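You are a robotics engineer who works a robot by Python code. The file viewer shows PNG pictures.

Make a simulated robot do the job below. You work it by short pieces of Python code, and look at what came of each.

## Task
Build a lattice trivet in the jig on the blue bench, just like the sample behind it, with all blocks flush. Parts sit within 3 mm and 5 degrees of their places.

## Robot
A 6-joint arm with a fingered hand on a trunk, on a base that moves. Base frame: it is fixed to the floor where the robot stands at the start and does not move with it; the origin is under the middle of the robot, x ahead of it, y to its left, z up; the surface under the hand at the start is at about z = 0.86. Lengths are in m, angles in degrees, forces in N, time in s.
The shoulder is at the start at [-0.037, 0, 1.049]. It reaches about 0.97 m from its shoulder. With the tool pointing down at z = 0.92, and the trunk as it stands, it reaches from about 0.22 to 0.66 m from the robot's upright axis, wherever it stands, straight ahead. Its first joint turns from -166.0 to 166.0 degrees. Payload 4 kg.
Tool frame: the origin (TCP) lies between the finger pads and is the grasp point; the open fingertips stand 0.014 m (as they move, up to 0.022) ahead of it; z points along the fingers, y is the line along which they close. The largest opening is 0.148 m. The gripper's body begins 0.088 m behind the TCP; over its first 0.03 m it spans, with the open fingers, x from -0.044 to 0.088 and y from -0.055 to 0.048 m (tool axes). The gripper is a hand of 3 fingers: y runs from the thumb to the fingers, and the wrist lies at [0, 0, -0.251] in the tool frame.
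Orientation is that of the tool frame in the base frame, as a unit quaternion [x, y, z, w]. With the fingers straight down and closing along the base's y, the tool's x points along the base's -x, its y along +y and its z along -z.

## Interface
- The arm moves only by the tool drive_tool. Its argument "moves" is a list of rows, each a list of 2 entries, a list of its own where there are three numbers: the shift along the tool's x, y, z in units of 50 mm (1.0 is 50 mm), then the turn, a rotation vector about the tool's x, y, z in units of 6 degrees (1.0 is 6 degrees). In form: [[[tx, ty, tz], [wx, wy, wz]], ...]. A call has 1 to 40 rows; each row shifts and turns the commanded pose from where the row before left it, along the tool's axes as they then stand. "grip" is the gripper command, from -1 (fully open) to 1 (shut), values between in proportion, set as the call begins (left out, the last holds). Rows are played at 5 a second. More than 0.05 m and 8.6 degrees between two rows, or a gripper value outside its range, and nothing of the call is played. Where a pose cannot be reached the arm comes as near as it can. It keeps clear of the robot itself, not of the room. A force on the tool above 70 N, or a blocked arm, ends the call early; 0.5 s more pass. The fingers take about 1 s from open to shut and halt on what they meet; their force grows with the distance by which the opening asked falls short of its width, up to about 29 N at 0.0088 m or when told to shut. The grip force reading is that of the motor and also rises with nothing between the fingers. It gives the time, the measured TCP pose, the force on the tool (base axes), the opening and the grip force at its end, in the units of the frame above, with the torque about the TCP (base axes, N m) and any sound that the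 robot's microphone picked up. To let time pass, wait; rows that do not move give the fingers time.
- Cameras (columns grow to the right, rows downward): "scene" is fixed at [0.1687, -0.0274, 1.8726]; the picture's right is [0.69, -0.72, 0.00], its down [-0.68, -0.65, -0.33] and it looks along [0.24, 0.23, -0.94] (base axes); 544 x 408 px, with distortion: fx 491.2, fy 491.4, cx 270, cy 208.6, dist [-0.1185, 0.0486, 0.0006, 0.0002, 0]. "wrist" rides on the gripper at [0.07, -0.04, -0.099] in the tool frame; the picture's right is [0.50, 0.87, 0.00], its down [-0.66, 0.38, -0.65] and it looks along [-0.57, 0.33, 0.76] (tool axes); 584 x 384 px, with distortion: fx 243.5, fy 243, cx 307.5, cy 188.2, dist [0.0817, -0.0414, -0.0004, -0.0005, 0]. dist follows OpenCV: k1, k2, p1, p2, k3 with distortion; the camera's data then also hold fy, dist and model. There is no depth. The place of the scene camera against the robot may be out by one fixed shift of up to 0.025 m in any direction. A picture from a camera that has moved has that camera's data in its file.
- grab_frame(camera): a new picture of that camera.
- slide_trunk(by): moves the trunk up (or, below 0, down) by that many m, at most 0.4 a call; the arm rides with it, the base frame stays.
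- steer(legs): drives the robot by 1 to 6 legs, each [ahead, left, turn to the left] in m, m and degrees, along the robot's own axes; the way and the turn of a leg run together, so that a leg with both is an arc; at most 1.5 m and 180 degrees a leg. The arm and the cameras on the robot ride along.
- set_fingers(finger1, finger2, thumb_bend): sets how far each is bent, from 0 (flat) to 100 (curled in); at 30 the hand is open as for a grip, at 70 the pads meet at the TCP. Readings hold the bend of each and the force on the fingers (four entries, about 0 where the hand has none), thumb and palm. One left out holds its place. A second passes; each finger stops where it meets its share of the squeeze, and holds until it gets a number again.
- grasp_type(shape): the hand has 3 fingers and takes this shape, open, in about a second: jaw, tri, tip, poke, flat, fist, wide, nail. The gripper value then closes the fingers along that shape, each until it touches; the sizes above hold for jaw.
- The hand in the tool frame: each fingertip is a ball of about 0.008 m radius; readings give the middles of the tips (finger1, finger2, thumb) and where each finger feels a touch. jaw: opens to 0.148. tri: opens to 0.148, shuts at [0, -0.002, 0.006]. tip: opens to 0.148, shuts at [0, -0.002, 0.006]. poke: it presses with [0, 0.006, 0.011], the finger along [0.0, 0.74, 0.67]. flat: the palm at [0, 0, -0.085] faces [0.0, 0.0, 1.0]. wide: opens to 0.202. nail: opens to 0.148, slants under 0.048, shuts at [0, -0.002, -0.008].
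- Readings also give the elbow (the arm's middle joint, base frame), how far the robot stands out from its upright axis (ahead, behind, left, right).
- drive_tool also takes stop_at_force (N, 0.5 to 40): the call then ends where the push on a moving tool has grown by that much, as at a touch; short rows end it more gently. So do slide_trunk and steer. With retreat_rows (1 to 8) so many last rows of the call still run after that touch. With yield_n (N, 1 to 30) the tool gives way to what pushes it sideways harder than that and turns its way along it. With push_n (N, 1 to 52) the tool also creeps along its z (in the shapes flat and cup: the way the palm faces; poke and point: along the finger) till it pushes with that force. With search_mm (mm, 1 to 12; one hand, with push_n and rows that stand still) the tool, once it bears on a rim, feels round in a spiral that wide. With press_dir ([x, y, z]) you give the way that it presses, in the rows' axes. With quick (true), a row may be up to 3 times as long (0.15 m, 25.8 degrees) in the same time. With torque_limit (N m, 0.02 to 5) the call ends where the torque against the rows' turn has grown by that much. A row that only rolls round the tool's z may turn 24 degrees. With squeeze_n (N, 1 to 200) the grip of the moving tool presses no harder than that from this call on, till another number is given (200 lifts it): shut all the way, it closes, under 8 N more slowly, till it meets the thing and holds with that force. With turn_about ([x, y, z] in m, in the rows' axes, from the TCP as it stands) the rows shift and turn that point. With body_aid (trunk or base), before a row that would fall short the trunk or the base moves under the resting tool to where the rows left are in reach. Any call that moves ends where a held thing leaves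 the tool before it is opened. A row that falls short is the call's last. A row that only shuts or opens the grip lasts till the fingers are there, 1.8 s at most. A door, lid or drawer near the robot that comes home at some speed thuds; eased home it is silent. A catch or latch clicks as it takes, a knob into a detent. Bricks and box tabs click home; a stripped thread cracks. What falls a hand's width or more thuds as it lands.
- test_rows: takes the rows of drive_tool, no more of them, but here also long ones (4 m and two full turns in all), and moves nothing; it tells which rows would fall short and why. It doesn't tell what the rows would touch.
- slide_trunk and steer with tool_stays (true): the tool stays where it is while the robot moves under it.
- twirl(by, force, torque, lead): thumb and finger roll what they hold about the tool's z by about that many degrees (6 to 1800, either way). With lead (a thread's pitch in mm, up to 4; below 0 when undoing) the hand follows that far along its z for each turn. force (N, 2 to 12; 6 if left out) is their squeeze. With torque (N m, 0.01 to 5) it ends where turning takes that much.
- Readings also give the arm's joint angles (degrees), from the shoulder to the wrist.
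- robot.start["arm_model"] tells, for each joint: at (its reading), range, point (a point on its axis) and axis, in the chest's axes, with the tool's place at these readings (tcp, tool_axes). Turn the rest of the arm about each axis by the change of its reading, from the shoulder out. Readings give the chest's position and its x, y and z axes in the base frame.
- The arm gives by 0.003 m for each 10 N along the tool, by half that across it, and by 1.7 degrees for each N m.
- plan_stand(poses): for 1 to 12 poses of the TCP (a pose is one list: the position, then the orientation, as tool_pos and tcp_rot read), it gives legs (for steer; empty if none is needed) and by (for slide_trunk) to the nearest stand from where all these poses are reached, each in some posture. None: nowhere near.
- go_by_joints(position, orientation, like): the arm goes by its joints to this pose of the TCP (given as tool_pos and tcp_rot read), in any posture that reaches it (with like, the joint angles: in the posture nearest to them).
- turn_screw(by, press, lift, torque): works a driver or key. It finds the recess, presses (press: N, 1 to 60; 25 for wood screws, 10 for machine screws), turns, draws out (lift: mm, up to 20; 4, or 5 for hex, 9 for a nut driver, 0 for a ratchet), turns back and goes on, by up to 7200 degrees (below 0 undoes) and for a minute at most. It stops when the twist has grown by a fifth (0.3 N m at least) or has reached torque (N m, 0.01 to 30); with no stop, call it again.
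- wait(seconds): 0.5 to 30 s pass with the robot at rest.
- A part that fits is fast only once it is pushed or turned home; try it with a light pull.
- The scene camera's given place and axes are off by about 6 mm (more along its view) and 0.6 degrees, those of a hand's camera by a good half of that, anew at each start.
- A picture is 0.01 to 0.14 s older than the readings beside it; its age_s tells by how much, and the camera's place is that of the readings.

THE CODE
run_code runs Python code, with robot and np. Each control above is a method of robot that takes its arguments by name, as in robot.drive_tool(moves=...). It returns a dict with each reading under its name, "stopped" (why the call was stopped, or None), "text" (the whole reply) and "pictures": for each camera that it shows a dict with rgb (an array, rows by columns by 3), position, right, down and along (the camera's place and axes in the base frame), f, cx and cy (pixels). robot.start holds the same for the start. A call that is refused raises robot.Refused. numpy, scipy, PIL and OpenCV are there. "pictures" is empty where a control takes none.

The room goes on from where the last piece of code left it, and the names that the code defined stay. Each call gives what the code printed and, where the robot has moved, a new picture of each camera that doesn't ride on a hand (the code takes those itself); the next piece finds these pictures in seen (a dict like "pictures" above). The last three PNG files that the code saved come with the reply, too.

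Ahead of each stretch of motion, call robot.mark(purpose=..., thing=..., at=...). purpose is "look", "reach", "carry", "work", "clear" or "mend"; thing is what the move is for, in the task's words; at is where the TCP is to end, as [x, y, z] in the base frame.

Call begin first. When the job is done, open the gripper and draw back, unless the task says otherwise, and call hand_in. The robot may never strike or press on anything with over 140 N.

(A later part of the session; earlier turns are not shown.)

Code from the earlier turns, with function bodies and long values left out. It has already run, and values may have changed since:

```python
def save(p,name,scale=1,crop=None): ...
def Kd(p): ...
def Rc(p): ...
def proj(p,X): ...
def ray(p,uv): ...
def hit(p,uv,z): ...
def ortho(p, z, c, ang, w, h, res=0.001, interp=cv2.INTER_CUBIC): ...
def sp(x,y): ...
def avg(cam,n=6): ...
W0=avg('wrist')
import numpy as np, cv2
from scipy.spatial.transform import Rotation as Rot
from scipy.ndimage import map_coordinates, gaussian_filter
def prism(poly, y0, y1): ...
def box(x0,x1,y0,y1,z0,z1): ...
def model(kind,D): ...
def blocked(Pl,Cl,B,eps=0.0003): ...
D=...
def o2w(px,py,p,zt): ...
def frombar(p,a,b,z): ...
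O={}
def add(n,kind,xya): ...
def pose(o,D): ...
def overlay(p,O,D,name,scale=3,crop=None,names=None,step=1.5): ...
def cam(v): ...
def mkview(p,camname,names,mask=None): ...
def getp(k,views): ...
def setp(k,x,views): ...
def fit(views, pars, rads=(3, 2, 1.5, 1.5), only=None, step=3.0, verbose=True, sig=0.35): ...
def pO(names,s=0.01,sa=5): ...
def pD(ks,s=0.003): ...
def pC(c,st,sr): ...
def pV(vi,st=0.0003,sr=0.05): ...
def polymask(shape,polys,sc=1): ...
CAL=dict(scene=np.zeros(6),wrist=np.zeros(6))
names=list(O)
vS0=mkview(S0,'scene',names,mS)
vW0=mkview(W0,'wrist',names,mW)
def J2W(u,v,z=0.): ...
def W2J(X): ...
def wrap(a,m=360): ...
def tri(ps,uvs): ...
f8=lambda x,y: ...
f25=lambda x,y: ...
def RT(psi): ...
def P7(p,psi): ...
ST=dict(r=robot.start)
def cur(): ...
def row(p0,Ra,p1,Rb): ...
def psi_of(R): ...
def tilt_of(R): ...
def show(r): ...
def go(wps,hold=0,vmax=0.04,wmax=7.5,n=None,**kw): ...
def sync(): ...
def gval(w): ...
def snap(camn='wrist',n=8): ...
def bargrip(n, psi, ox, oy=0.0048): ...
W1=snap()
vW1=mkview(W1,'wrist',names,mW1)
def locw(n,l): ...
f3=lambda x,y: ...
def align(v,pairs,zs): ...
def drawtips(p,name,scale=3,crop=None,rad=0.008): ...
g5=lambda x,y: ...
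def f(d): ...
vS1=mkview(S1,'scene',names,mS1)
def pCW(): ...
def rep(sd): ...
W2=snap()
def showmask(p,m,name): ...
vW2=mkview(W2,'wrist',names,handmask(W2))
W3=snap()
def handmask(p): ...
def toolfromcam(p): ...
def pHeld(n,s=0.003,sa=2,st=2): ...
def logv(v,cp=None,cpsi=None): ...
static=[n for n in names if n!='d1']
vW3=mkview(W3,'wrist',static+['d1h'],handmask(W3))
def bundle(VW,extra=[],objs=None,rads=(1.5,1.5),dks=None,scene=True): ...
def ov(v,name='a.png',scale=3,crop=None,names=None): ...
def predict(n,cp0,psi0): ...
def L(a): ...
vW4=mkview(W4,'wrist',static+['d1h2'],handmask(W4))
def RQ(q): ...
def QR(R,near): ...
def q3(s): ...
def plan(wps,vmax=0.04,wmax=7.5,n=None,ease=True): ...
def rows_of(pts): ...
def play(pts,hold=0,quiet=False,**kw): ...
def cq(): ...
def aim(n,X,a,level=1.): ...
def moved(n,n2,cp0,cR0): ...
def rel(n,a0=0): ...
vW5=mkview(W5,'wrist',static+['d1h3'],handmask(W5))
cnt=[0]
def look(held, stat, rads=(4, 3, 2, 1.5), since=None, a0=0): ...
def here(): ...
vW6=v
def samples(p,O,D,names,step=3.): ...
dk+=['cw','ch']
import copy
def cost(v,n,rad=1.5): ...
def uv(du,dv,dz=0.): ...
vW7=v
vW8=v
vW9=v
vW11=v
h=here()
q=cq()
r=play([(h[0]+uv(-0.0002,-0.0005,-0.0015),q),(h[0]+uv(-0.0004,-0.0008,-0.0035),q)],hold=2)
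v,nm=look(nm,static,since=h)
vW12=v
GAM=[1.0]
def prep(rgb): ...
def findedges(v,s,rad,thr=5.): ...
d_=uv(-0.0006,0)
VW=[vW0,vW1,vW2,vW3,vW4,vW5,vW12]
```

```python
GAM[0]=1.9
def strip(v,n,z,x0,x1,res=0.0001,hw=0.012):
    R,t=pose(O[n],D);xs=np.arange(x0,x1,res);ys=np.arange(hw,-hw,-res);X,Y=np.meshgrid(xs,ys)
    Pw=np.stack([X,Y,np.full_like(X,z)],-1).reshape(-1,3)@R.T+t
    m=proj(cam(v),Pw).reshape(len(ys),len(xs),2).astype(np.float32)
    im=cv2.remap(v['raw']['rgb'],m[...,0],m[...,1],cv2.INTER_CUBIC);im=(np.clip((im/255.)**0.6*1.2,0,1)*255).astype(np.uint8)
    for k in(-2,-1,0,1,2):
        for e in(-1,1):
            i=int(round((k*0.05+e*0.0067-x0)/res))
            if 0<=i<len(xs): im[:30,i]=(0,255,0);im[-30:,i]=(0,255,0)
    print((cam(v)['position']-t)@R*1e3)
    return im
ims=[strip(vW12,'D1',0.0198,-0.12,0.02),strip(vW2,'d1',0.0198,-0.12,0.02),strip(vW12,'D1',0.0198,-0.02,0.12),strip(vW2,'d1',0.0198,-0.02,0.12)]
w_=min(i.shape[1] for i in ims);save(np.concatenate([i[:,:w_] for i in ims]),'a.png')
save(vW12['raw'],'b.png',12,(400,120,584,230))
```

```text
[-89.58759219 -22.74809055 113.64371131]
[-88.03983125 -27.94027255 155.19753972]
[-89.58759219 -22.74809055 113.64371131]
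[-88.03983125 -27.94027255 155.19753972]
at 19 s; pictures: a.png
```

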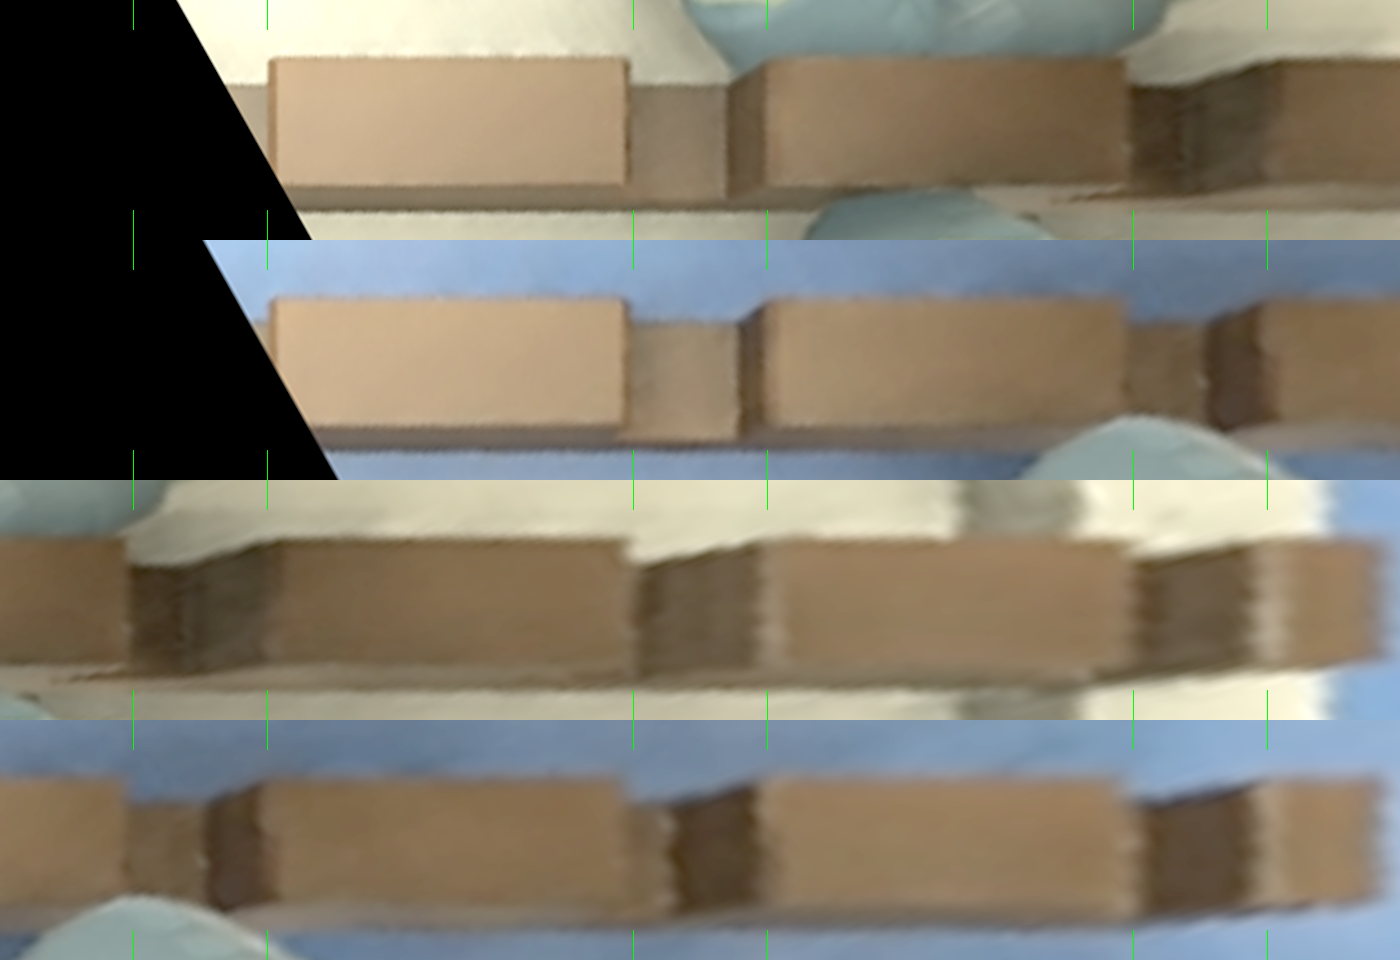

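```python
import inspect
def samples(p,O,D,names,step=3.):
    out=[];C=p['position'];Ms={k:model(k,D) for k in set(o['kind'] for o in O.values())}
    Ps={n:pose(o,D) for n,o in O.items()}
    H,W=p['rgb'].shape[:2]
    for n in names:
        E,B=Ms[O[n]['kind']];R,t=Ps[n];Cl=(C-t)@R
        if np.all(proj(p,np.r_[E[::5,0],E[::5,1]]@R.T+t)[:,0]<-5000): continue
        ei=[];ts=[]
        uvA=proj(p,E[:,0]@R.T+t);uvB=proj(p,E[:,1]@R.T+t)
        for i,(a,b,n1,n2) in enumerate(E):
            v=Cl-(a+b)/2
            if max(v@n1,v@n2)<=0: continue
            if 0.6<n1@n2<0.9999 and min(v@n1,v@n2)>0 and max(abs(n1[2]),abs(n2[2]))>0.99: continue
            L=np.linalg.norm(uvA[i]-uvB[i])
            if L>2000: L=np.linalg.norm(a-b)/np.linalg.norm(v)*p['f']*1.5
            if L<4.5: continue
            k=max(1,int((L-4)/step)+1); k=min(k,120)
            tt=np.linspace(2.2/L,1-2.2/L,k) if k>1 else [0.5]
            ei+=[i]*k;ts+=list(tt)
        if not ei: continue
        ei=np.array(ei);ts=np.array(ts)
        Pl=E[ei,0]+(E[ei,1]-E[ei,0])*ts[:,None];Pw=Pl@R.T+t
        uv=proj(p,Pw);ok=(uv[:,0]>3)&(uv[:,0]<W-4)&(uv[:,1]>3)&(uv[:,1]<H-4)
        if not ok.any(): continue
        ei,ts,Pw,uv=ei[ok],ts[ok],Pw[ok],uv[ok];ok=np.ones(len(ei),bool)
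        for m,o in O.items():
            R2,t2=Ps[m]
            if np.linalg.norm(t2-t)<0.45: ok&=~blocked((Pw-t2)@R2,(C-t2)@R2,Ms[o['kind']][1],0.00015)
        if 'mask' in p: ok&=~p['mask'][uv[:,1].round().astype(int),uv[:,0].round().astype(int)]
        if not ok.any(): continue
        ei,ts,Pw,uv=ei[ok],ts[ok],Pw[ok],uv[ok]
        d=(E[ei,1]-E[ei,0]);d=d/np.linalg.norm(d,axis=1)[:,None]@R.T
        tg=proj(p,Pw+d*1e-4)-uv;tg/=np.linalg.norm(tg,axis=1)[:,None]
        out.append(dict(n=n,ei=ei,ts=ts,uv=uv,nr=np.c_[-tg[:,1],tg[:,0]]))
    return out
D.update(nwd=0.0136,cw=0.001,ch=0.001,P=0.05,wd=0.013,wl=0.013)
dk=[k for k in dk if k not in('cw','ch','P','wd','wl')]
O['D1']['dz']=D['tp']
sd=fit(VW+[vS0,vS1],pO(names+['D1'],0.002,0.5)+pD(dk)+pD(['zt'],0.01)+pCW()+pC('scene',0.02,0.8)+sum([pV(i,.0006,.08) for i in range(len(VW))],[]),rads=(1.5,1.2,1.2));rep(sd);rel('D1');print(cost(vW12,'D1'))
for v_ in (vW4,vW5,vW6,vW7,vW8,vW9,vW11):
    n_=v_['names'][-1];v_['skip']=[]
    fit([v_],pV(0,0.001,0.2),rads=(2,1.5,1.2),only=static,verbose=False);fit([v_],pHeld(n_),rads=(3,2,1.5,1.2),only=[n_],verbose=False);print(round(cost(v_,n_),3),end=' ');rel(n_)
O['tmp']=dict(O['D1'],rx=0.,ry=0.);vv=dict(vW12,names=static+['tmp']);fit([vv],pHeld('tmp'),rads=(3,2,1.5,1.2),only=['tmp'],verbose=False);rel('tmp')
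# finger joints (thumb plane)
for W,pts in((W0,[(240,187),(178,357)]),(W1,[(541,322),(289,369)]),(W2,[(586,340),(354,377)]),(W3,[(625,357),(411,391)])):
    c_=cam(dict(raw=W,cam='wrist',d=np.zeros(6)));R,t=toolfromcam(W);C=R.inv().apply(c_['position']-t);out=[]
    for p_,hw in zip(pts,(0.0085,0.0105)):
        d=R.inv().apply(ray(c_,f25(*p_))[0]);out.append(np.round((C+d*(hw-C[0])/d[0])[1:]*1e3,1))
    print(W['rd']['fingertips'][2],out)
```

```text
n 9893 med|r| 0.136 inl 0.94
{'Ld': (237.13, 0.23), 'hd': (19.87, 0.06), 'nwd': (13.5, 0.08), 'ndd': (10.19, 0.08), 'Ll': (186.95, 0.12), 'hl': (19.65, 0.04), 'nwl': (14.16, 0.1), 'ndl': (10.29, 0.07), 'sb': (35.93, 0.05), 'hb': (19.53, 0.05), 'ja': (139.75, 0.11), 'jb': (109.54, 0.09), 'tp': (11.81, 0.09), 'tr': (20.29, 0.12), 'tt': (20.19, 0.09), 'xi': (119.36, 0.12), 'xt': (110.05, 0.08), 'sw': (14.34, 0.13), 'zt': (855.25, 2.72)}
wrist [ 2.58  4.49 11.52] [ 0.24  0.18 -0.3 ] [0.42, 1.8, 2.06, 0.61, 1.01, 1.11]
jig {'x': 0.3419, 'y': 0.1273, 'a': -67.496, 'dz': 0.0} [0.0003, 0.0004, 0.0754]
D1 uvz 0.38 75.39 11.87 yaw -0.07 rx 0 ry 0
0.1304864207216894
0.14 d1h2 uvz 0.22 76.31 23.03 yaw 1.84 rx 3.54 ry 1.01
0.142 d1h3 uvz -0.51 75.06 21.84 yaw 0.33 rx 0.42 ry 0.68
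0.16 d1h3_1 uvz -0.88 75.04 17.37 yaw 0.01 rx 0.6 ry 1.92
0.121 d1h3_2 uvz 0.36 75.27 15.28 yaw -0.25 rx 0.05 ry 1.74
0.124 d1h3_3 uvz 0.66 74.64 15.28 yaw 0.07 rx 0.13 ry 1.75
0.125 d1h3_4 uvz 0.66 74.72 15.21 yaw 0.04 rx -0.47 ry 1.74
0.118 d1h3_6 uvz 1.00 75.53 13.57 yaw -0.13 rx -0.23 ry 0.91
tmp uvz 0.14 75.37 12.20 yaw -0.07 rx 0.27 ry 0.04
[0.0009, -0.0816, 0.0066] [array([-76.5, -12.6]), array([-63.7, -44.7])]
[0.0001, -0.0326, 0.0054] [array([-40.3, -11.9]), array([-56.9, -41.2])]
[-0.0002, -0.0254, 0.006] [array([-33.9, -11.3]), array([-52.3, -39. ])]
[0.0001, -0.0176, 0.0059] [array([-27.8, -11. ]), array([-47.4, -37.9])]
at 19 s; pictures: none, as the robot has not moved
```

```python
_s=inspect.getsource(samples) if False else None
def crease_keep(p,a,b,R,t,v):  # upper chamfer crease is used only when seen from close by and steeply
    return np.linalg.norm(v)<0.125 and abs(v[0])<0.22*abs(v[2])
import types
code=open('lib.py').read()
def samples(p,O,D,names,step=3.):
    out=[];C=p['position'];Ms={k:model(k,D) for k in set(o['kind'] for o in O.values())}
    Ps={n:pose(o,D) for n,o in O.items()}
    H,W=p['rgb'].shape[:2]
    for n in names:
        E,B=Ms[O[n]['kind']];R,t=Ps[n];Cl=(C-t)@R
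        ei=[];ts=[]
        uvA=proj(p,E[:,0]@R.T+t);uvB=proj(p,E[:,1]@R.T+t)
        if O[n]['kind']!='jig' and np.all(uvA[:,0]<-5000): continue
        for i,(a,b,n1,n2) in enumerate(E):
            v=Cl-(a+b)/2
            if max(v@n1,v@n2)<=0: continue
            if 0.6<n1@n2<0.9999 and min(v@n1,v@n2)>0 and max(abs(n1[2]),abs(n2[2]))>0.99 and not crease_keep(p,a,b,R,t,v): continue
            L=np.linalg.norm(uvA[i]-uvB[i])
            if L>2000: L=np.linalg.norm(a-b)/np.linalg.norm(v)*p['f']*1.5
            if L<4.5: continue
            k=max(1,int((L-4)/step)+1); k=min(k,120)
            tt=np.linspace(2.2/L,1-2.2/L,k) if k>1 else [0.5]
            ei+=[i]*k;ts+=list(tt)
        if not ei: continue
        ei=np.array(ei);ts=np.array(ts)
        Pl=E[ei,0]+(E[ei,1]-E[ei,0])*ts[:,None];Pw=Pl@R.T+t
        uv=proj(p,Pw);ok=(uv[:,0]>3)&(uv[:,0]<W-4)&(uv[:,1]>3)&(uv[:,1]<H-4)
        if not ok.any(): continue
        ei,ts,Pw,uv=ei[ok],ts[ok],Pw[ok],uv[ok];ok=np.ones(len(ei),bool)
        for m,o in O.items():
            R2,t2=Ps[m]
            if np.linalg.norm(t2-t)<0.45: ok&=~blocked((Pw-t2)@R2,(C-t2)@R2,Ms[o['kind']][1],0.00015)
        if 'mask' in p: ok&=~p['mask'][uv[:,1].round().astype(int),uv[:,0].round().astype(int)]
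        if not ok.any(): continue
        ei,ts,Pw,uv=ei[ok],ts[ok],Pw[ok],uv[ok]
        d=(E[ei,1]-E[ei,0]);d=d/np.linalg.norm(d,axis=1)[:,None]@R.T
        tg=proj(p,Pw+d*1e-4)-uv;tg/=np.linalg.norm(tg,axis=1)[:,None]
        out.append(dict(n=n,ei=ei,ts=ts,uv=uv,nr=np.c_[-tg[:,1],tg[:,0]]))
    return out
def fitheld(v,n,coarse=(5,4,3,2),multi=True):
    fit([v],pHeld(n),rads=coarse,only=[n],verbose=False);b=dict(O[n]);res=[]
    R,t=pose(b,D);c_=cam(v);d=t+[0,0,0.02]-c_['position'];d/=np.linalg.norm(d)
    for s in((-0.0015,-0.0008,0,0.0008,0.0015) if multi else (0,)):
        O[n]=dict(b,x=b['x']+s*d[0],y=b['y']+s*d[1],dz=b['dz']+s*d[2])
        fit([v],pHeld(n),rads=(1.5,1.2,1.2),only=[n],verbose=False,step=2.5);res.append((cost(v,n,1.2),dict(O[n])))
    res.sort(key=lambda x:x[0]);O[n]=res[0][1];return res[0][0]
for v_ in (vW4,vW5,vW6,vW7,vW8,vW9,vW11,vv):
    n_=v_['names'][-1];print(round(fitheld(v_,n_),3),end=' ');rel(n_)
def fingerpts(rs):
    out=[]
    for r_,u in zip(rs,np.array([[.866,.5,0],[-.866,.5,0],[0,-1,0]])):
        x=[0.008,0.0176,0.0254,0.0326,0.082]
        ch=[(r_,0.006,0.008),(np.interp(r_,x,[.020,.0278,.0339,.0403,.0765]),-0.0115,0.010),(np.interp(r_,x,[.042,.0474,.0523,.0569,.0637]),-0.04,0.0125),(0.035,-0.085,0.014)]
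        for a,b in zip(ch[:-1],ch[1:]):
            for s in np.linspace(0,1,10):
                q=np.array(a)*(1-s)+np.array(b)*s;out.append([*(u*q[0]+[0,0,q[1]]),q[2]])
    return np.array(out)
def clear(P,q,rs,ns,top=4):
    if np.isscalar(rs):rs=[rs]*3
    F=fingerpts(rs);X=RQ(q).apply(F[:,:3])+P;out=[]
    for n in ns:
        R,t=pose(O[n],D);B=model(O[n]['kind'],D)[1];l=(X-t)@R
        d=np.linalg.norm(np.maximum(np.maximum(B[None,:,[0,2,4]]-l[:,None],l[:,None]-B[None,:,[1,3,5]]),0),axis=2).min(1)-F[:,3]
        out.append((round(float(d.min())*1e3,1),n,int(d.argmin())//30))
    return sorted(out)[:top]
for n,oys in(('d2',(0.0052,0.007,0.008)),('d3',(0.0052,0.006)),('d4',(0.0052,0.006))):
    for oy in oys:
        psi=O[n]['a'];g=bargrip(n,psi,-0.025,oy);g[2]=0.8755
        print(n,round(psi,1),oy,np.round(W2J(g)*1e3,1),clear(g,psi,0.025,static))
```

```text
0.137 d1h2 uvz 0.18 76.29 23.07 yaw 1.85 rx 3.54 ry 1.04
0.138 d1h3 uvz -0.56 75.04 21.89 yaw 0.33 rx 0.42 ry 0.7
0.133 d1h3_1 uvz -0.58 75.08 17.04 yaw -0.02 rx 0.48 ry 1.8
0.132 d1h3_2 uvz -0.69 75.09 16.34 yaw -0.18 rx 0.31 ry 2.05
0.13 d1h3_3 uvz -0.39 74.48 16.33 yaw 0.13 rx 0.46 ry 2.06
0.139 d1h3_4 uvz 0.67 74.74 15.15 yaw 0.03 rx -0.47 ry 1.71
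0.134 d1h3_6 uvz 1.00 75.54 13.58 yaw -0.14 rx -0.19 ry 0.91
0.125 tmp uvz 0.08 75.35 12.27 yaw -0.06 rx 0.28 ry 0.07
d2 22.5 0.0052 [-165.2  229.    20.2] [(1.5, 'r2', 2), (3.7, 'd2', 0), (39.9, 'd3', 0), (45.0, 'l2', 2)]
d2 22.5 0.007 [-167.   229.    20.2] [(3.0, 'r2', 2), (3.5, 'd2', 2), (38.3, 'd3', 0), (46.4, 'l2', 2)]
d2 22.5 0.008 [-168.   229.    20.2] [(2.5, 'd2', 2), (3.8, 'r2', 2), (37.3, 'd3', 0), (46.9, 'r1', 0)]
d3 24.0 0.0052 [-244.6  259.7   20.2] [(2.8, 'h1', 0), (3.7, 'd3', 1), (32.6, 'd2', 2), (63.7, 'r2', 2)]
d3 24.0 0.006 [-245.4  259.7   20.2] [(2.2, 'h1', 0), (4.5, 'd3', 1), (33.2, 'd2', 2), (64.4, 'r2', 2)]
d4 21.1 0.0052 [239.   61.4  20.2] [(3.7, 'd4', 1), (4.2, 'l5', 2), (35.6, 'l3', 1), (40.0, 'h8', 0)]
d4 21.1 0.006 [238.2  61.4  20.2] [(4.5, 'd4', 1), (4.9, 'l5', 2), (35.6, 'l3', 1), (39.8, 'h8', 0)]
at 19 s; pictures: none, as the robot has not moved
```

```python
def samples(p,O,D,names,step=3.):
    out=[];C=p['position'];Ms={k:model(k,D) for k in set(o['kind'] for o in O.values())}
    Ps={n:pose(o,D) for n,o in O.items()}
    H,W=p['rgb'].shape[:2]
    for n in names:
        E,B=Ms[O[n]['kind']];R,t=Ps[n];Cl=(C-t)@R
        ei=[];ts=[];br=[]
        uvA=proj(p,E[:,0]@R.T+t);uvB=proj(p,E[:,1]@R.T+t)
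        if O[n]['kind']!='jig' and np.all(uvA[:,0]<-5000): continue
        for i,(a,b,n1,n2) in enumerate(E):
            v=Cl-(a+b)/2;bd=np.zeros(3)
            if max(v@n1,v@n2)<=0: continue
            if 0.6<n1@n2<0.9999:
                nc=n1 if 0.1<abs(n1[0])<0.9 else n2; upper=max(abs(n1[2]),abs(n2[2]))>0.99
                useup=v[0]*np.sign(nc[0])<0.2*abs(v[2])
                if upper!=useup: continue
                if upper: bd=np.array([-np.sign(nc[0]),0,0])
            elif O[n]['kind']=='dark' and abs(b[1]-a[1])>0.005 and 0.005<a[2]<0.015 and abs(v[0])<0.3*abs(v[2]): continue
            L=np.linalg.norm(uvA[i]-uvB[i])
            if L>2000: L=np.linalg.norm(a-b)/np.linalg.norm(v)*p['f']*1.5
            if L<4.5: continue
            k=max(1,int((L-4)/step)+1); k=min(k,120)
            tt=np.linspace(2.2/L,1-2.2/L,k) if k>1 else [0.5]
            ei+=[i]*k;ts+=list(tt);br+=[bd]*k
        if not ei: continue
        ei=np.array(ei);ts=np.array(ts);br=np.array(br)
        Pl=E[ei,0]+(E[ei,1]-E[ei,0])*ts[:,None];Pw=Pl@R.T+t
        uv=proj(p,Pw);ok=(uv[:,0]>3)&(uv[:,0]<W-4)&(uv[:,1]>3)&(uv[:,1]<H-4)
        if not ok.any(): continue
        ei,ts,Pw,uv,br=ei[ok],ts[ok],Pw[ok],uv[ok],br[ok];ok=np.ones(len(ei),bool)
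        for m,o in O.items():
            R2,t2=Ps[m]
            if np.linalg.norm(t2-t)<0.45: ok&=~blocked((Pw-t2)@R2,(C-t2)@R2,Ms[o['kind']][1],0.00015)
        if 'mask' in p: ok&=~p['mask'][uv[:,1].round().astype(int),uv[:,0].round().astype(int)]
        if not ok.any(): continue
        ei,ts,Pw,uv,br=ei[ok],ts[ok],Pw[ok],uv[ok],br[ok]
        d=(E[ei,1]-E[ei,0]);d=d/np.linalg.norm(d,axis=1)[:,None]@R.T
        tg=proj(p,Pw+d*1e-4)-uv;tg/=np.linalg.norm(tg,axis=1)[:,None];nr=np.c_[-tg[:,1],tg[:,0]]
        sg=np.sign(np.round(((proj(p,Pw+br@R.T*1e-3)-uv)*nr).sum(1),6))
        out.append(dict(n=n,ei=ei,ts=ts,uv=uv,nr=nr,sg=sg))
    return out
def findedges(v,s,rad,thr=5.):
    if v.get('gam')!=GAM[0]: v['img']=prep(v['raw']['rgb']);v['gam']=GAM[0]
    o=np.arange(-rad-1,rad+1.01,0.25);tg=np.c_[s['nr'][:,1],-s['nr'][:,0]]
    prof=0
    for k in(-1,0,1):
        pts=s['uv'][:,None,:]+o[None,:,None]*s['nr'][:,None,:]+k*tg[:,None,:]
        prof=prof+np.stack([map_coordinates(v['img'][...,c],[pts[...,1],pts[...,0]],order=1,mode='nearest') for c in range(3)],-1)/3
    df=prof[:,4:]-prof[:,:-4];g=np.linalg.norm(df,axis=2);oo=o[2:-2]
    ps=np.maximum(prof,1e-6)**(1/GAM[0])*255;gs=np.linalg.norm(ps[:,4:]-ps[:,:-4],axis=2)
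    pk=(g[:,1:-1]>=g[:,:-2])&(g[:,1:-1]>g[:,2:])&(gs[:,1:-1]>thr)&(df.sum(2)[:,1:-1]*s['sg'][:,None]>=0)
    sc=np.where(pk,np.sqrt(gs[:,1:-1])*np.exp(-0.5*(oo[1:-1]/(0.6*rad))**2),0)
    i=sc.argmax(1)+1;ok=sc.max(1)>0;r=np.arange(len(i))
    a,b,c_=g[r,i-1],g[r,i],g[r,i+1]
    off=oo[i]+0.25*0.5*(a-c_)/np.minimum(a-2*b+c_,-1e-9)
    return ok,s['uv']+off[:,None]*s['nr'],np.clip(gs[r,i]/25.,0.3,1)
O['D1']['dz']=D['tp']
sd=fit(VW+[vS0,vS1],pO(names+['D1'],0.002,0.5)+pD(dk+['cw'])+pD(['zt'],0.01)+pCW()+pC('scene',0.02,0.8)+sum([pV(i,.0006,.08) for i in range(len(VW))],[]),only=names+['D1'],rads=(2,1.5,1.2,1.2));rep(sd);rel('D1');print(cost(vW12,'D1'))
vv['d']=vW12['d']
for v_ in (vW4,vW5,vW6,vW7,vW8,vW9,vW11,vv):
    n_=v_['names'][-1];fit([v_],pV(0,0.001,0.2),rads=(1.5,1.2),only=static,verbose=False);print(round(fitheld(v_,n_,multi=False),3),end=' ');rel(n_)
ov(vW12,'a.png',8,(290,0,490,140))
```

```text
n 10011 med|r| 0.137 inl 0.94
{'Ld': (236.97, 0.22), 'hd': (19.88, 0.06), 'nwd': (13.92, 0.12), 'ndd': (10.21, 0.08), 'Ll': (186.92, 0.12), 'hl': (19.63, 0.04), 'nwl': (14.15, 0.1), 'ndl': (10.28, 0.07), 'sb': (35.92, 0.05), 'hb': (19.52, 0.05), 'ja': (139.71, 0.11), 'jb': (109.51, 0.09), 'tp': (11.78, 0.09), 'tr': (20.26, 0.12), 'tt': (20.16, 0.09), 'xi': (119.33, 0.12), 'xt': (110.02, 0.08), 'sw': (14.33, 0.13), 'cw': (0.72, 0.07), 'zt': (855.38, 2.72)}
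wrist [ 2.51  4.56 11.49] [ 0.24  0.17 -0.31] [0.42, 1.8, 2.06, 0.6, 1.01, 1.11]
jig {'x': 0.3419, 'y': 0.1272, 'a': -67.4963, 'dz': 0.0} [0.0003, 0.0004, 0.0754]
D1 uvz 0.21 75.37 11.81 yaw -0.07 rx 0 ry 0
0.13725037385732
0.143 d1h2 uvz 0.32 76.36 22.63 yaw 1.79 rx 3.44 ry 0.85
0.136 d1h3 uvz -0.41 75.08 21.47 yaw 0.29 rx 0.31 ry 0.51
0.126 d1h3_1 uvz -0.43 75.11 16.68 yaw -0.07 rx 0.41 ry 1.6
0.118 d1h3_2 uvz -0.57 75.12 16.01 yaw -0.22 rx 0.25 ry 1.9
0.122 d1h3_3 uvz -0.27 74.50 16.00 yaw 0.1 rx 0.37 ry 1.9
0.13 d1h3_4 uvz -0.27 74.57 15.90 yaw 0.07 rx -0.27 ry 1.88
0.122 d1h3_6 uvz 0.17 75.39 14.29 yaw -0.11 rx 0.01 ry 1.06
0.129 tmp uvz 0.21 75.41 11.82 yaw -0.12 rx 0.19 ry -0.13
at 19 s; pictures: a.png
```

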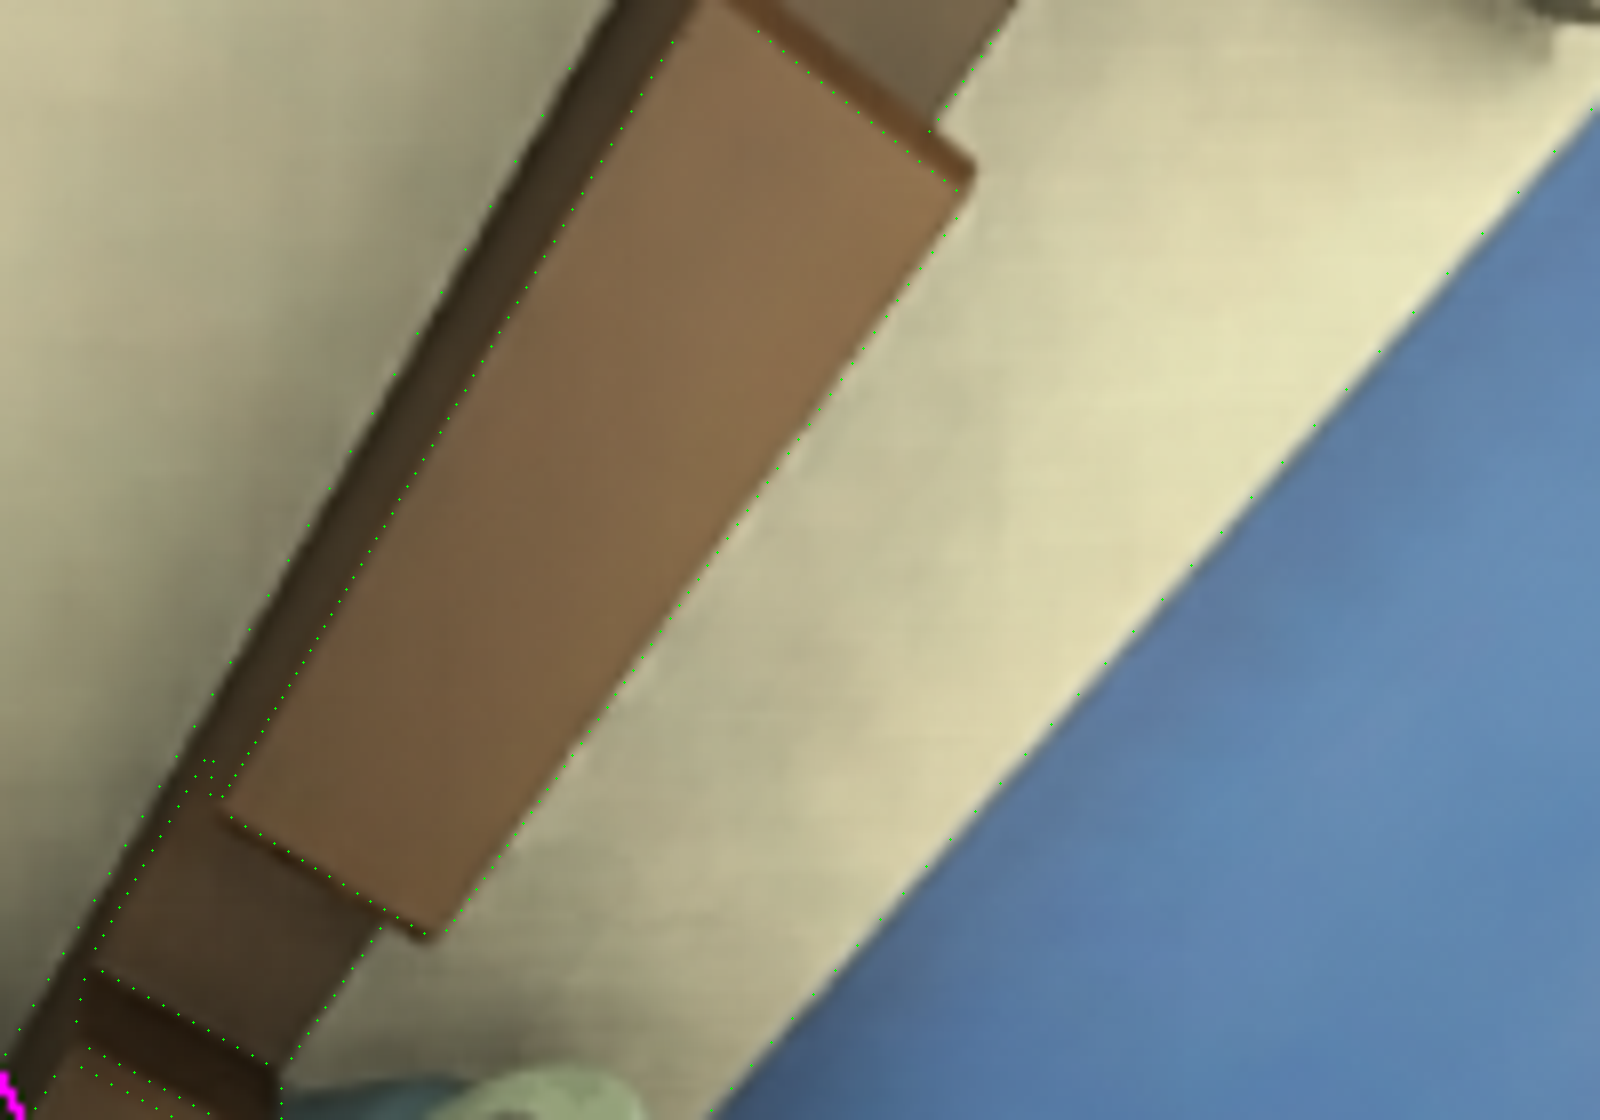

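```python
def look(held,stat,since=None,a0=0,coarse=(5,4,3,2),objs=None):
    W=snap();nm=None
    if held:
        cnt[0]+=1;nm=held.split('_')[0]+'_%d'%cnt[0];moved(held,nm,*since)
        O[nm].setdefault('rx',0.);O[nm].setdefault('ry',0.)
    v=mkview(W,'wrist',list(stat)+([nm] if nm else []),handmask(W));v['cp']=ST['cp'].copy();v['cR']=ST['cR']
    R,t=toolfromcam(W)
    fit([v],pV(0,0.001,0.15),rads=(4,3,2,1.5,1.2),only=stat)
    c_=cam(v);c0=cam(dict(v,d=np.zeros(6)));dR=Rot.from_matrix(Rc(c_).T@Rc(c0));tv=c_['position']+dR.apply(t-c0['position'])
    v['tv']=tv;v['Rv']=dR*R;e=tv-ST['cp'];v['err']=e
    print(' vis-cmd uvz mm',np.round((W2J(tv)-W2J(ST['cp']))*1e3,2),'deg',np.round(np.degrees((dR*R*ST['cR'].inv()).as_rotvec()),2))
    if nm:
        c=fitheld(v,nm,coarse,multi=False);print(' cost',round(c,3),end=' ');rel(nm,a0)
        o=O[nm];Ro,to=pose(o,D);print(' in hand',np.round(v['Rv'].inv().apply(to-tv)*1e3,1))
    if objs:
        fit([v],pO(objs,0.001,0.5),rads=(2,1.5,1.2),only=objs,verbose=False)
        for n in objs: rel(n)
    ALL.append(v);return v,nm
ALL=[]
O['D1']['dz']=D['tp'];static=static+['D1']
h=here();q=cq()
robot.mark(purpose='clear',thing='dark bar',at=L(h[0]+[0,0,0.035]))
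r=play([],hold=2,grip=gval(0.034),quiet=True)
psi=O['d2']['a'];g=bargrip('d2',psi,-0.025,0.0072)
robot.mark(purpose='reach',thing='dark bar',at=[g[0],g[1],0.8755])
r=go([(h[0]+[0,0,0.03],q),((h[0]+g)/2*[1,1,0]+[0,0,0.945],(q[0]+psi)/2),([g[0],g[1],0.915],psi),([g[0],g[1],0.899],psi)],hold=1,wmax=8.3)
v,_=look(None,static,objs=['d2']);ov(v,'a.png',2.5)
```

```text
t 23.9 stop None p [0.4892 0.3689 0.8997] uvz [-166.9  228.6   44.3] psi 22.26 tilt [ 0.25 -0.07] F [1.0, 0.1, -0.3] M [0.03, 0.0, 0.02] w 0.0343 ff 0.0
   err mm [-0.04 -0.39  0.7 ] deg [-0.07 -0.25 -0.3 ] j [-36.6, 41.9, 0.0, 64.3, -7.0, 65.5, -73.3] tips [[22.3, 12.6, 6.0], [-21.9, 12.3, 5.8], [-0.1, -25.5, 6.2]] fF [0.0, 0.0, 0.0, 0.0, 0.1, 0.0]
n 775 med|r| 0.198 inl 0.89
 vis-cmd uvz mm [3.12 0.47 0.44] deg [-0.04 -0.22 -0.33]
d2 uvz -159.99 253.85 0.00 yaw 90.0 rx 0 ry 0
at 24 s; pictures: scene, a.png
```

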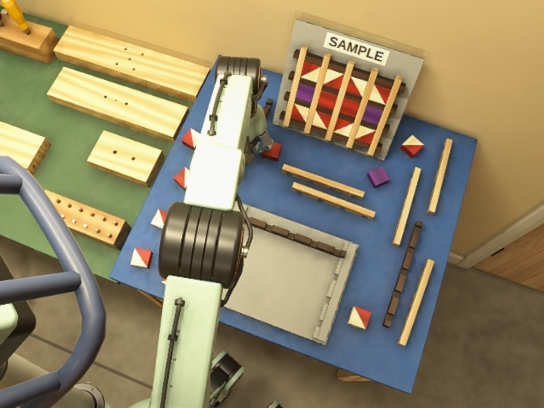

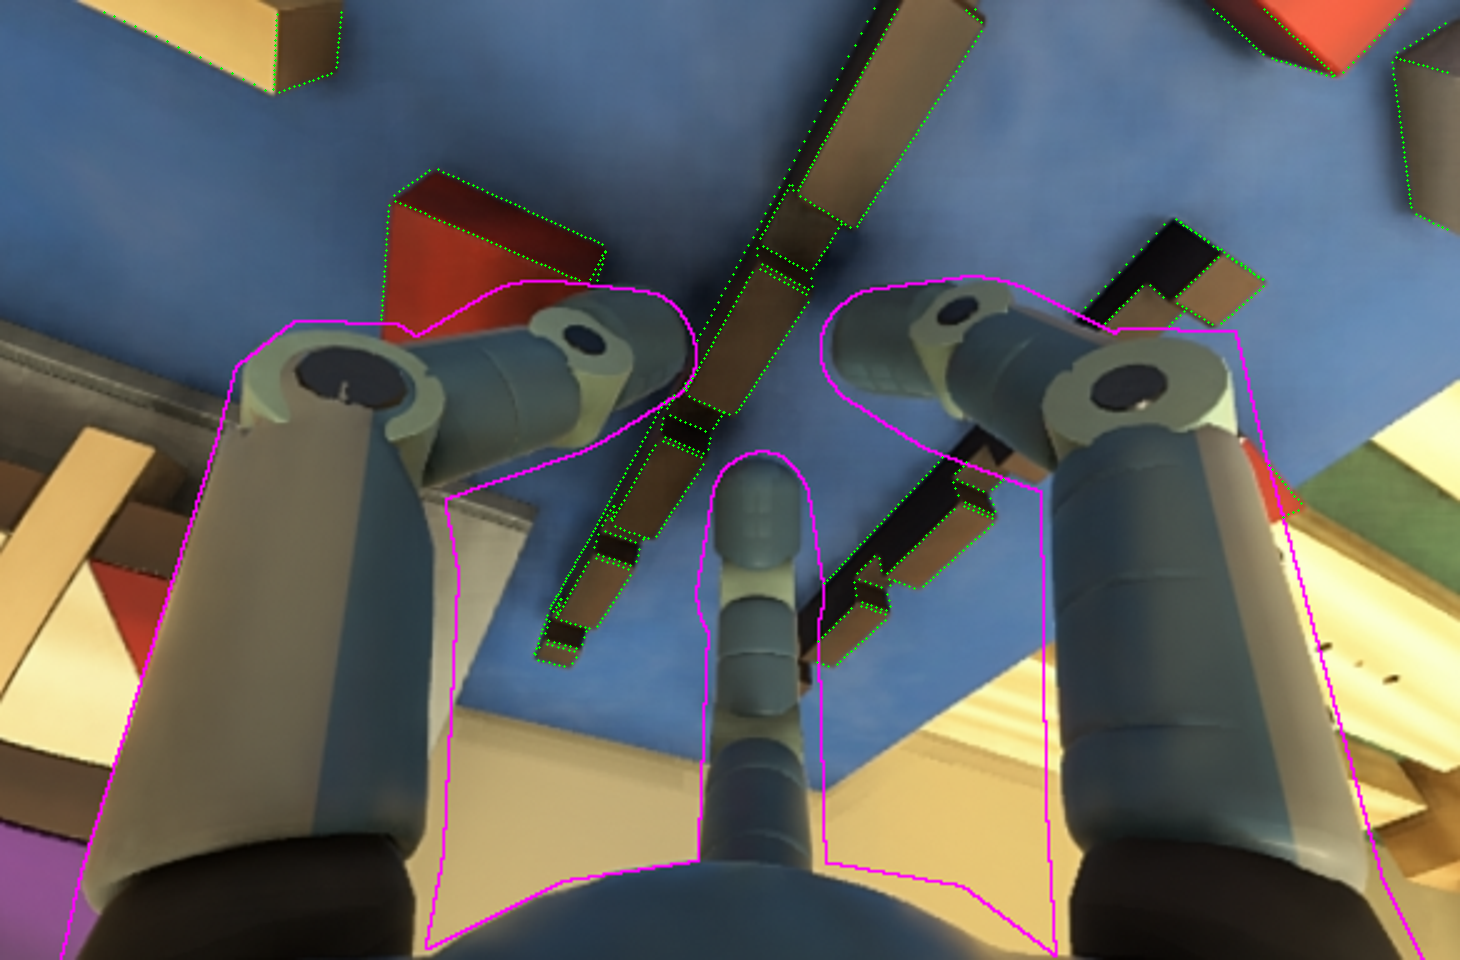

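```python
S3=snap('scene',3)
mS3=polymask(S3['rgb'].shape,[[(212,55),(265,50),(275,150),(258,165),(257,270),(225,330),(250,408),(145,408),(158,205),(188,150),(205,110)]])
vS3=mkview(S3,'scene',static,mS3)
VW=[vW0,vW1,vW2,vW3,vW4,vW5,vW12,v];VSc=[vS0,vS1,vS3]
def bundle(VW,objs,dks=(),rads=(1.5,1.2)):
    sd=fit(VW+VSc,pO(objs,0.003,0.5)+pD(list(dks))+pD(['zt'],0.01)+pCW()+pC('scene',0.02,0.8)+sum([pV(i,.0006,.07) for i in range(len(VW))],[]),only=objs,rads=rads);rep(sd)
    for v_ in VW:logv(v_)
def retool(v):
    R,t=toolfromcam(v['raw']);c_=cam(v);c0=cam(dict(v,d=np.zeros(6)));dR=Rot.from_matrix(Rc(c_).T@Rc(c0));v['tv']=c_['position']+dR.apply(t-c0['position']);v['Rv']=dR*R
    if 'cp' in v: v['err']=v['tv']-v['cp'];print(' vis-cmd uvz mm',np.round((W2J(v['tv'])-W2J(v['cp']))*1e3,2),'vis-read',np.round((W2J(v['tv'])-W2J(v['raw']['rd']['tool_pos']))*1e3,2))
bundle(VW,names+['D1'],dk);retool(v);retool(vW12)
drawtips(cam(v),'a.png',6,(210,90,410,240),0.009)
```

```text
n 11651 med|r| 0.139 inl 0.94
{'Ld': (237.08, 0.15), 'hd': (19.9, 0.05), 'nwd': (13.94, 0.06), 'ndd': (10.16, 0.07), 'Ll': (186.99, 0.12), 'hl': (19.63, 0.04), 'nwl': (14.16, 0.1), 'ndl': (10.28, 0.07), 'sb': (35.9, 0.05), 'hb': (19.55, 0.05), 'ja': (139.7, 0.1), 'jb': (109.49, 0.08), 'tp': (11.79, 0.08), 'tr': (20.28, 0.12), 'tt': (20.18, 0.09), 'xi': (119.34, 0.11), 'xt': (110.04, 0.08), 'sw': (14.38, 0.13), 'zt': (855.11, 2.72)}
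wrist [ 1.9   3.81 11.03] [ 0.24  0.1  -0.23] [0.36, 1.81, 2.06, 0.51, 1.01, 1.12]
jig {'x': 0.3412, 'y': 0.1271, 'a': -67.378, 'dz': 0.0} [0.0004, 0.0003, 0.0798]
 camtool-read mm [-1.24 -0.44  1.3 ] deg [ 0.05  0.03 -0.02] | vis-cam mm [-0.47  0.56  0.02] deg [0.   0.03 0.02]
 camtool-read mm [-1.53  0.2   1.08] deg [-0.1  -0.06  0.01] | vis-cam mm [0.51 0.41 0.11] deg [-0.01  0.03  0.08]
 camtool-read mm [0.89 0.45 1.75] deg [0.09 0.01 0.06] | vis-cam mm [ 0.16  0.32 -0.63] deg [-0.   -0.01  0.02]
 camtool-read mm [ 0.98  1.07 -1.01] deg [ 0.11  0.05 -0.05] | vis-cam mm [-0.89 -0.48  1.  ] deg [ 0.02 -0.    0.01]
 camtool-read mm [-1.75  1.08 -0.61] deg [ 0.04 -0.    0.19] | vis-cam mm [ 0.99 -0.2  -0.1 ] deg [ 0.   -0.04 -0.05]
 camtool-read mm [-0.2   1.05  1.16] deg [0.18 0.02 0.02] | vis-cam mm [-0.41 -0.01 -0.57] deg [-0.03  0.02  0.03]
 camtool-read mm [0.61 1.46 0.35] deg [0.16 0.02 0.12] | vis-cam mm [ 0.25  0.45 -0.34] deg [-0.03 -0.02 -0.06]
 camtool-read mm [-0.14  0.15 -0.96] deg [-0.05  0.05  0.06] | vis-cam mm [ 0.69 -1.17  0.51] deg [-0.   -0.   -0.06]
 vis-cmd uvz mm [ 1.56 -0.02  0.26] vis-read [ 1.22  0.16 -0.44]
 vis-cmd uvz mm [-1.64 -0.12  1.13] vis-read [-1.34  1.47  0.05]
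at 24 s; pictures: a.png
```

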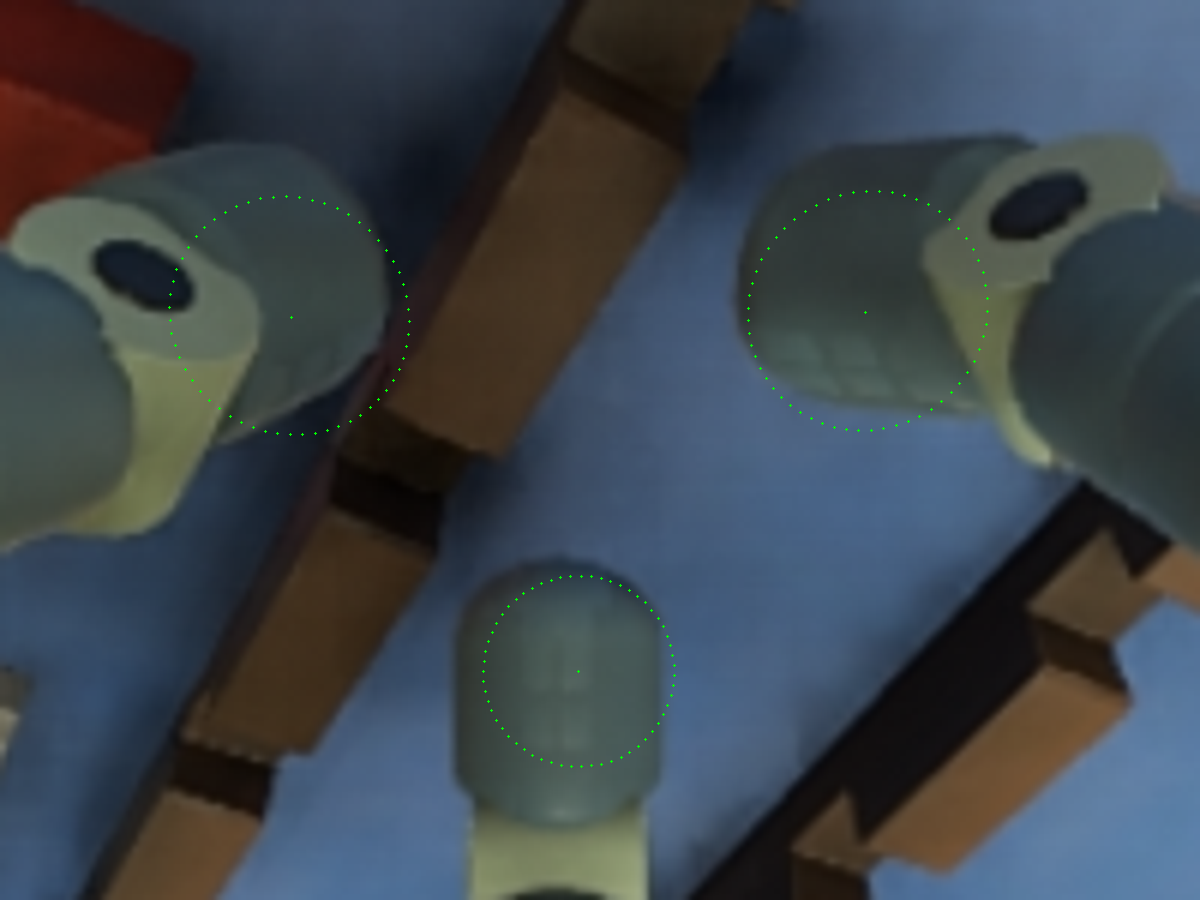

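```python
def grab(n,g,psi,v,stat,sq=15,a0=0,rs=0.025,hold=3):
    tgt=np.array(g)-v['err']*[1,1,0.7]
    print('clear',clear(np.array(g),psi,rs,stat,3))
    h=here();q=q3(psi)
    r=play([((h[0]*[0.3,0.3,0.75]+tgt*[0.7,0.7,0.25]),q),((h[0]*[0,0,0.4]+tgt*[1,1,0.6]),q),((h[0]*[0,0,0.1]+tgt*[1,1,0.9]),q),(tgt,q)],stop_at_force=5)
    if r['stopped']: return None,None
    r=play([],hold=hold,grip=1,squeeze_n=sq)
    O[n+'h']=dict(O[n],rx=0.,ry=0.)
    return look(n+'h',[s for s in stat if s!=n],since=here(),a0=a0,coarse=(7,6,5,4,3,2))
psi=O['d2']['a'];g=bargrip('d2',psi,-0.025,0.007);g[2]=0.8752
v,nm=grab('d2',g,psi,v,static,a0=90);static.remove('d2');ov(v,'a.png',2.5)
```

```text
clear [(2.9, 'r2', 2), (3.5, 'd2', 2), (38.0, 'd3', 0)]
t 25.5 stop None p [0.4866 0.3716 0.8756] uvz [-169.7  228.3   20.5] psi 22.48 tilt [ 0.38 -0.16] F [0.3, -0.1, 0.8] M [0.02, 0.0, -0.02] w 0.0343 ff 0.1
   err mm [-0.93  0.85  0.58] deg [-0.16 -0.38 -0.14] j [-36.6, 43.3, 0.0, 65.8, -7.2, 62.6, -73.0] tips [[22.3, 12.6, 6.0], [-21.9, 12.3, 5.8], [-0.1, -25.5, 6.2]] fF [0.0, 0.0, 0.0, 0.0, 0.1, 0.0]
t 27.2 stop None p [0.4868 0.3716 0.8755] uvz [-169.6  228.5   20.4] psi 22.73 tilt [ 0.36 -0.04] F [-0.7, -0.7, -0.3] M [0.01, 0.0, 0.01] w 0.0159 ff 15.1
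   err mm [-0.73  0.85  0.48] deg [-0.04 -0.36  0.1 ] j [-36.6, 43.3, 0.0, 65.7, -7.2, 62.6, -73.3] tips [[6.2, 6.7, 3.7], [-6.3, 6.8, 3.1], [-0.1, -16.1, 5.9]] fF [12.0, 10.7, 0.0, 0.1, 15.0, 0.0]
n 520 med|r| 0.171 inl 0.9
 vis-cmd uvz mm [ 0.67 -0.21  0.58] deg [-0.08 -0.32  0.  ]
 cost 0.121 d2h_8 uvz -163.83 254.46 0.77 yaw -0.42 rx 3.04 ry 0.11
 in hand [-25.8  -4.   19.9]
at 27 s; pictures: scene, a.png
```

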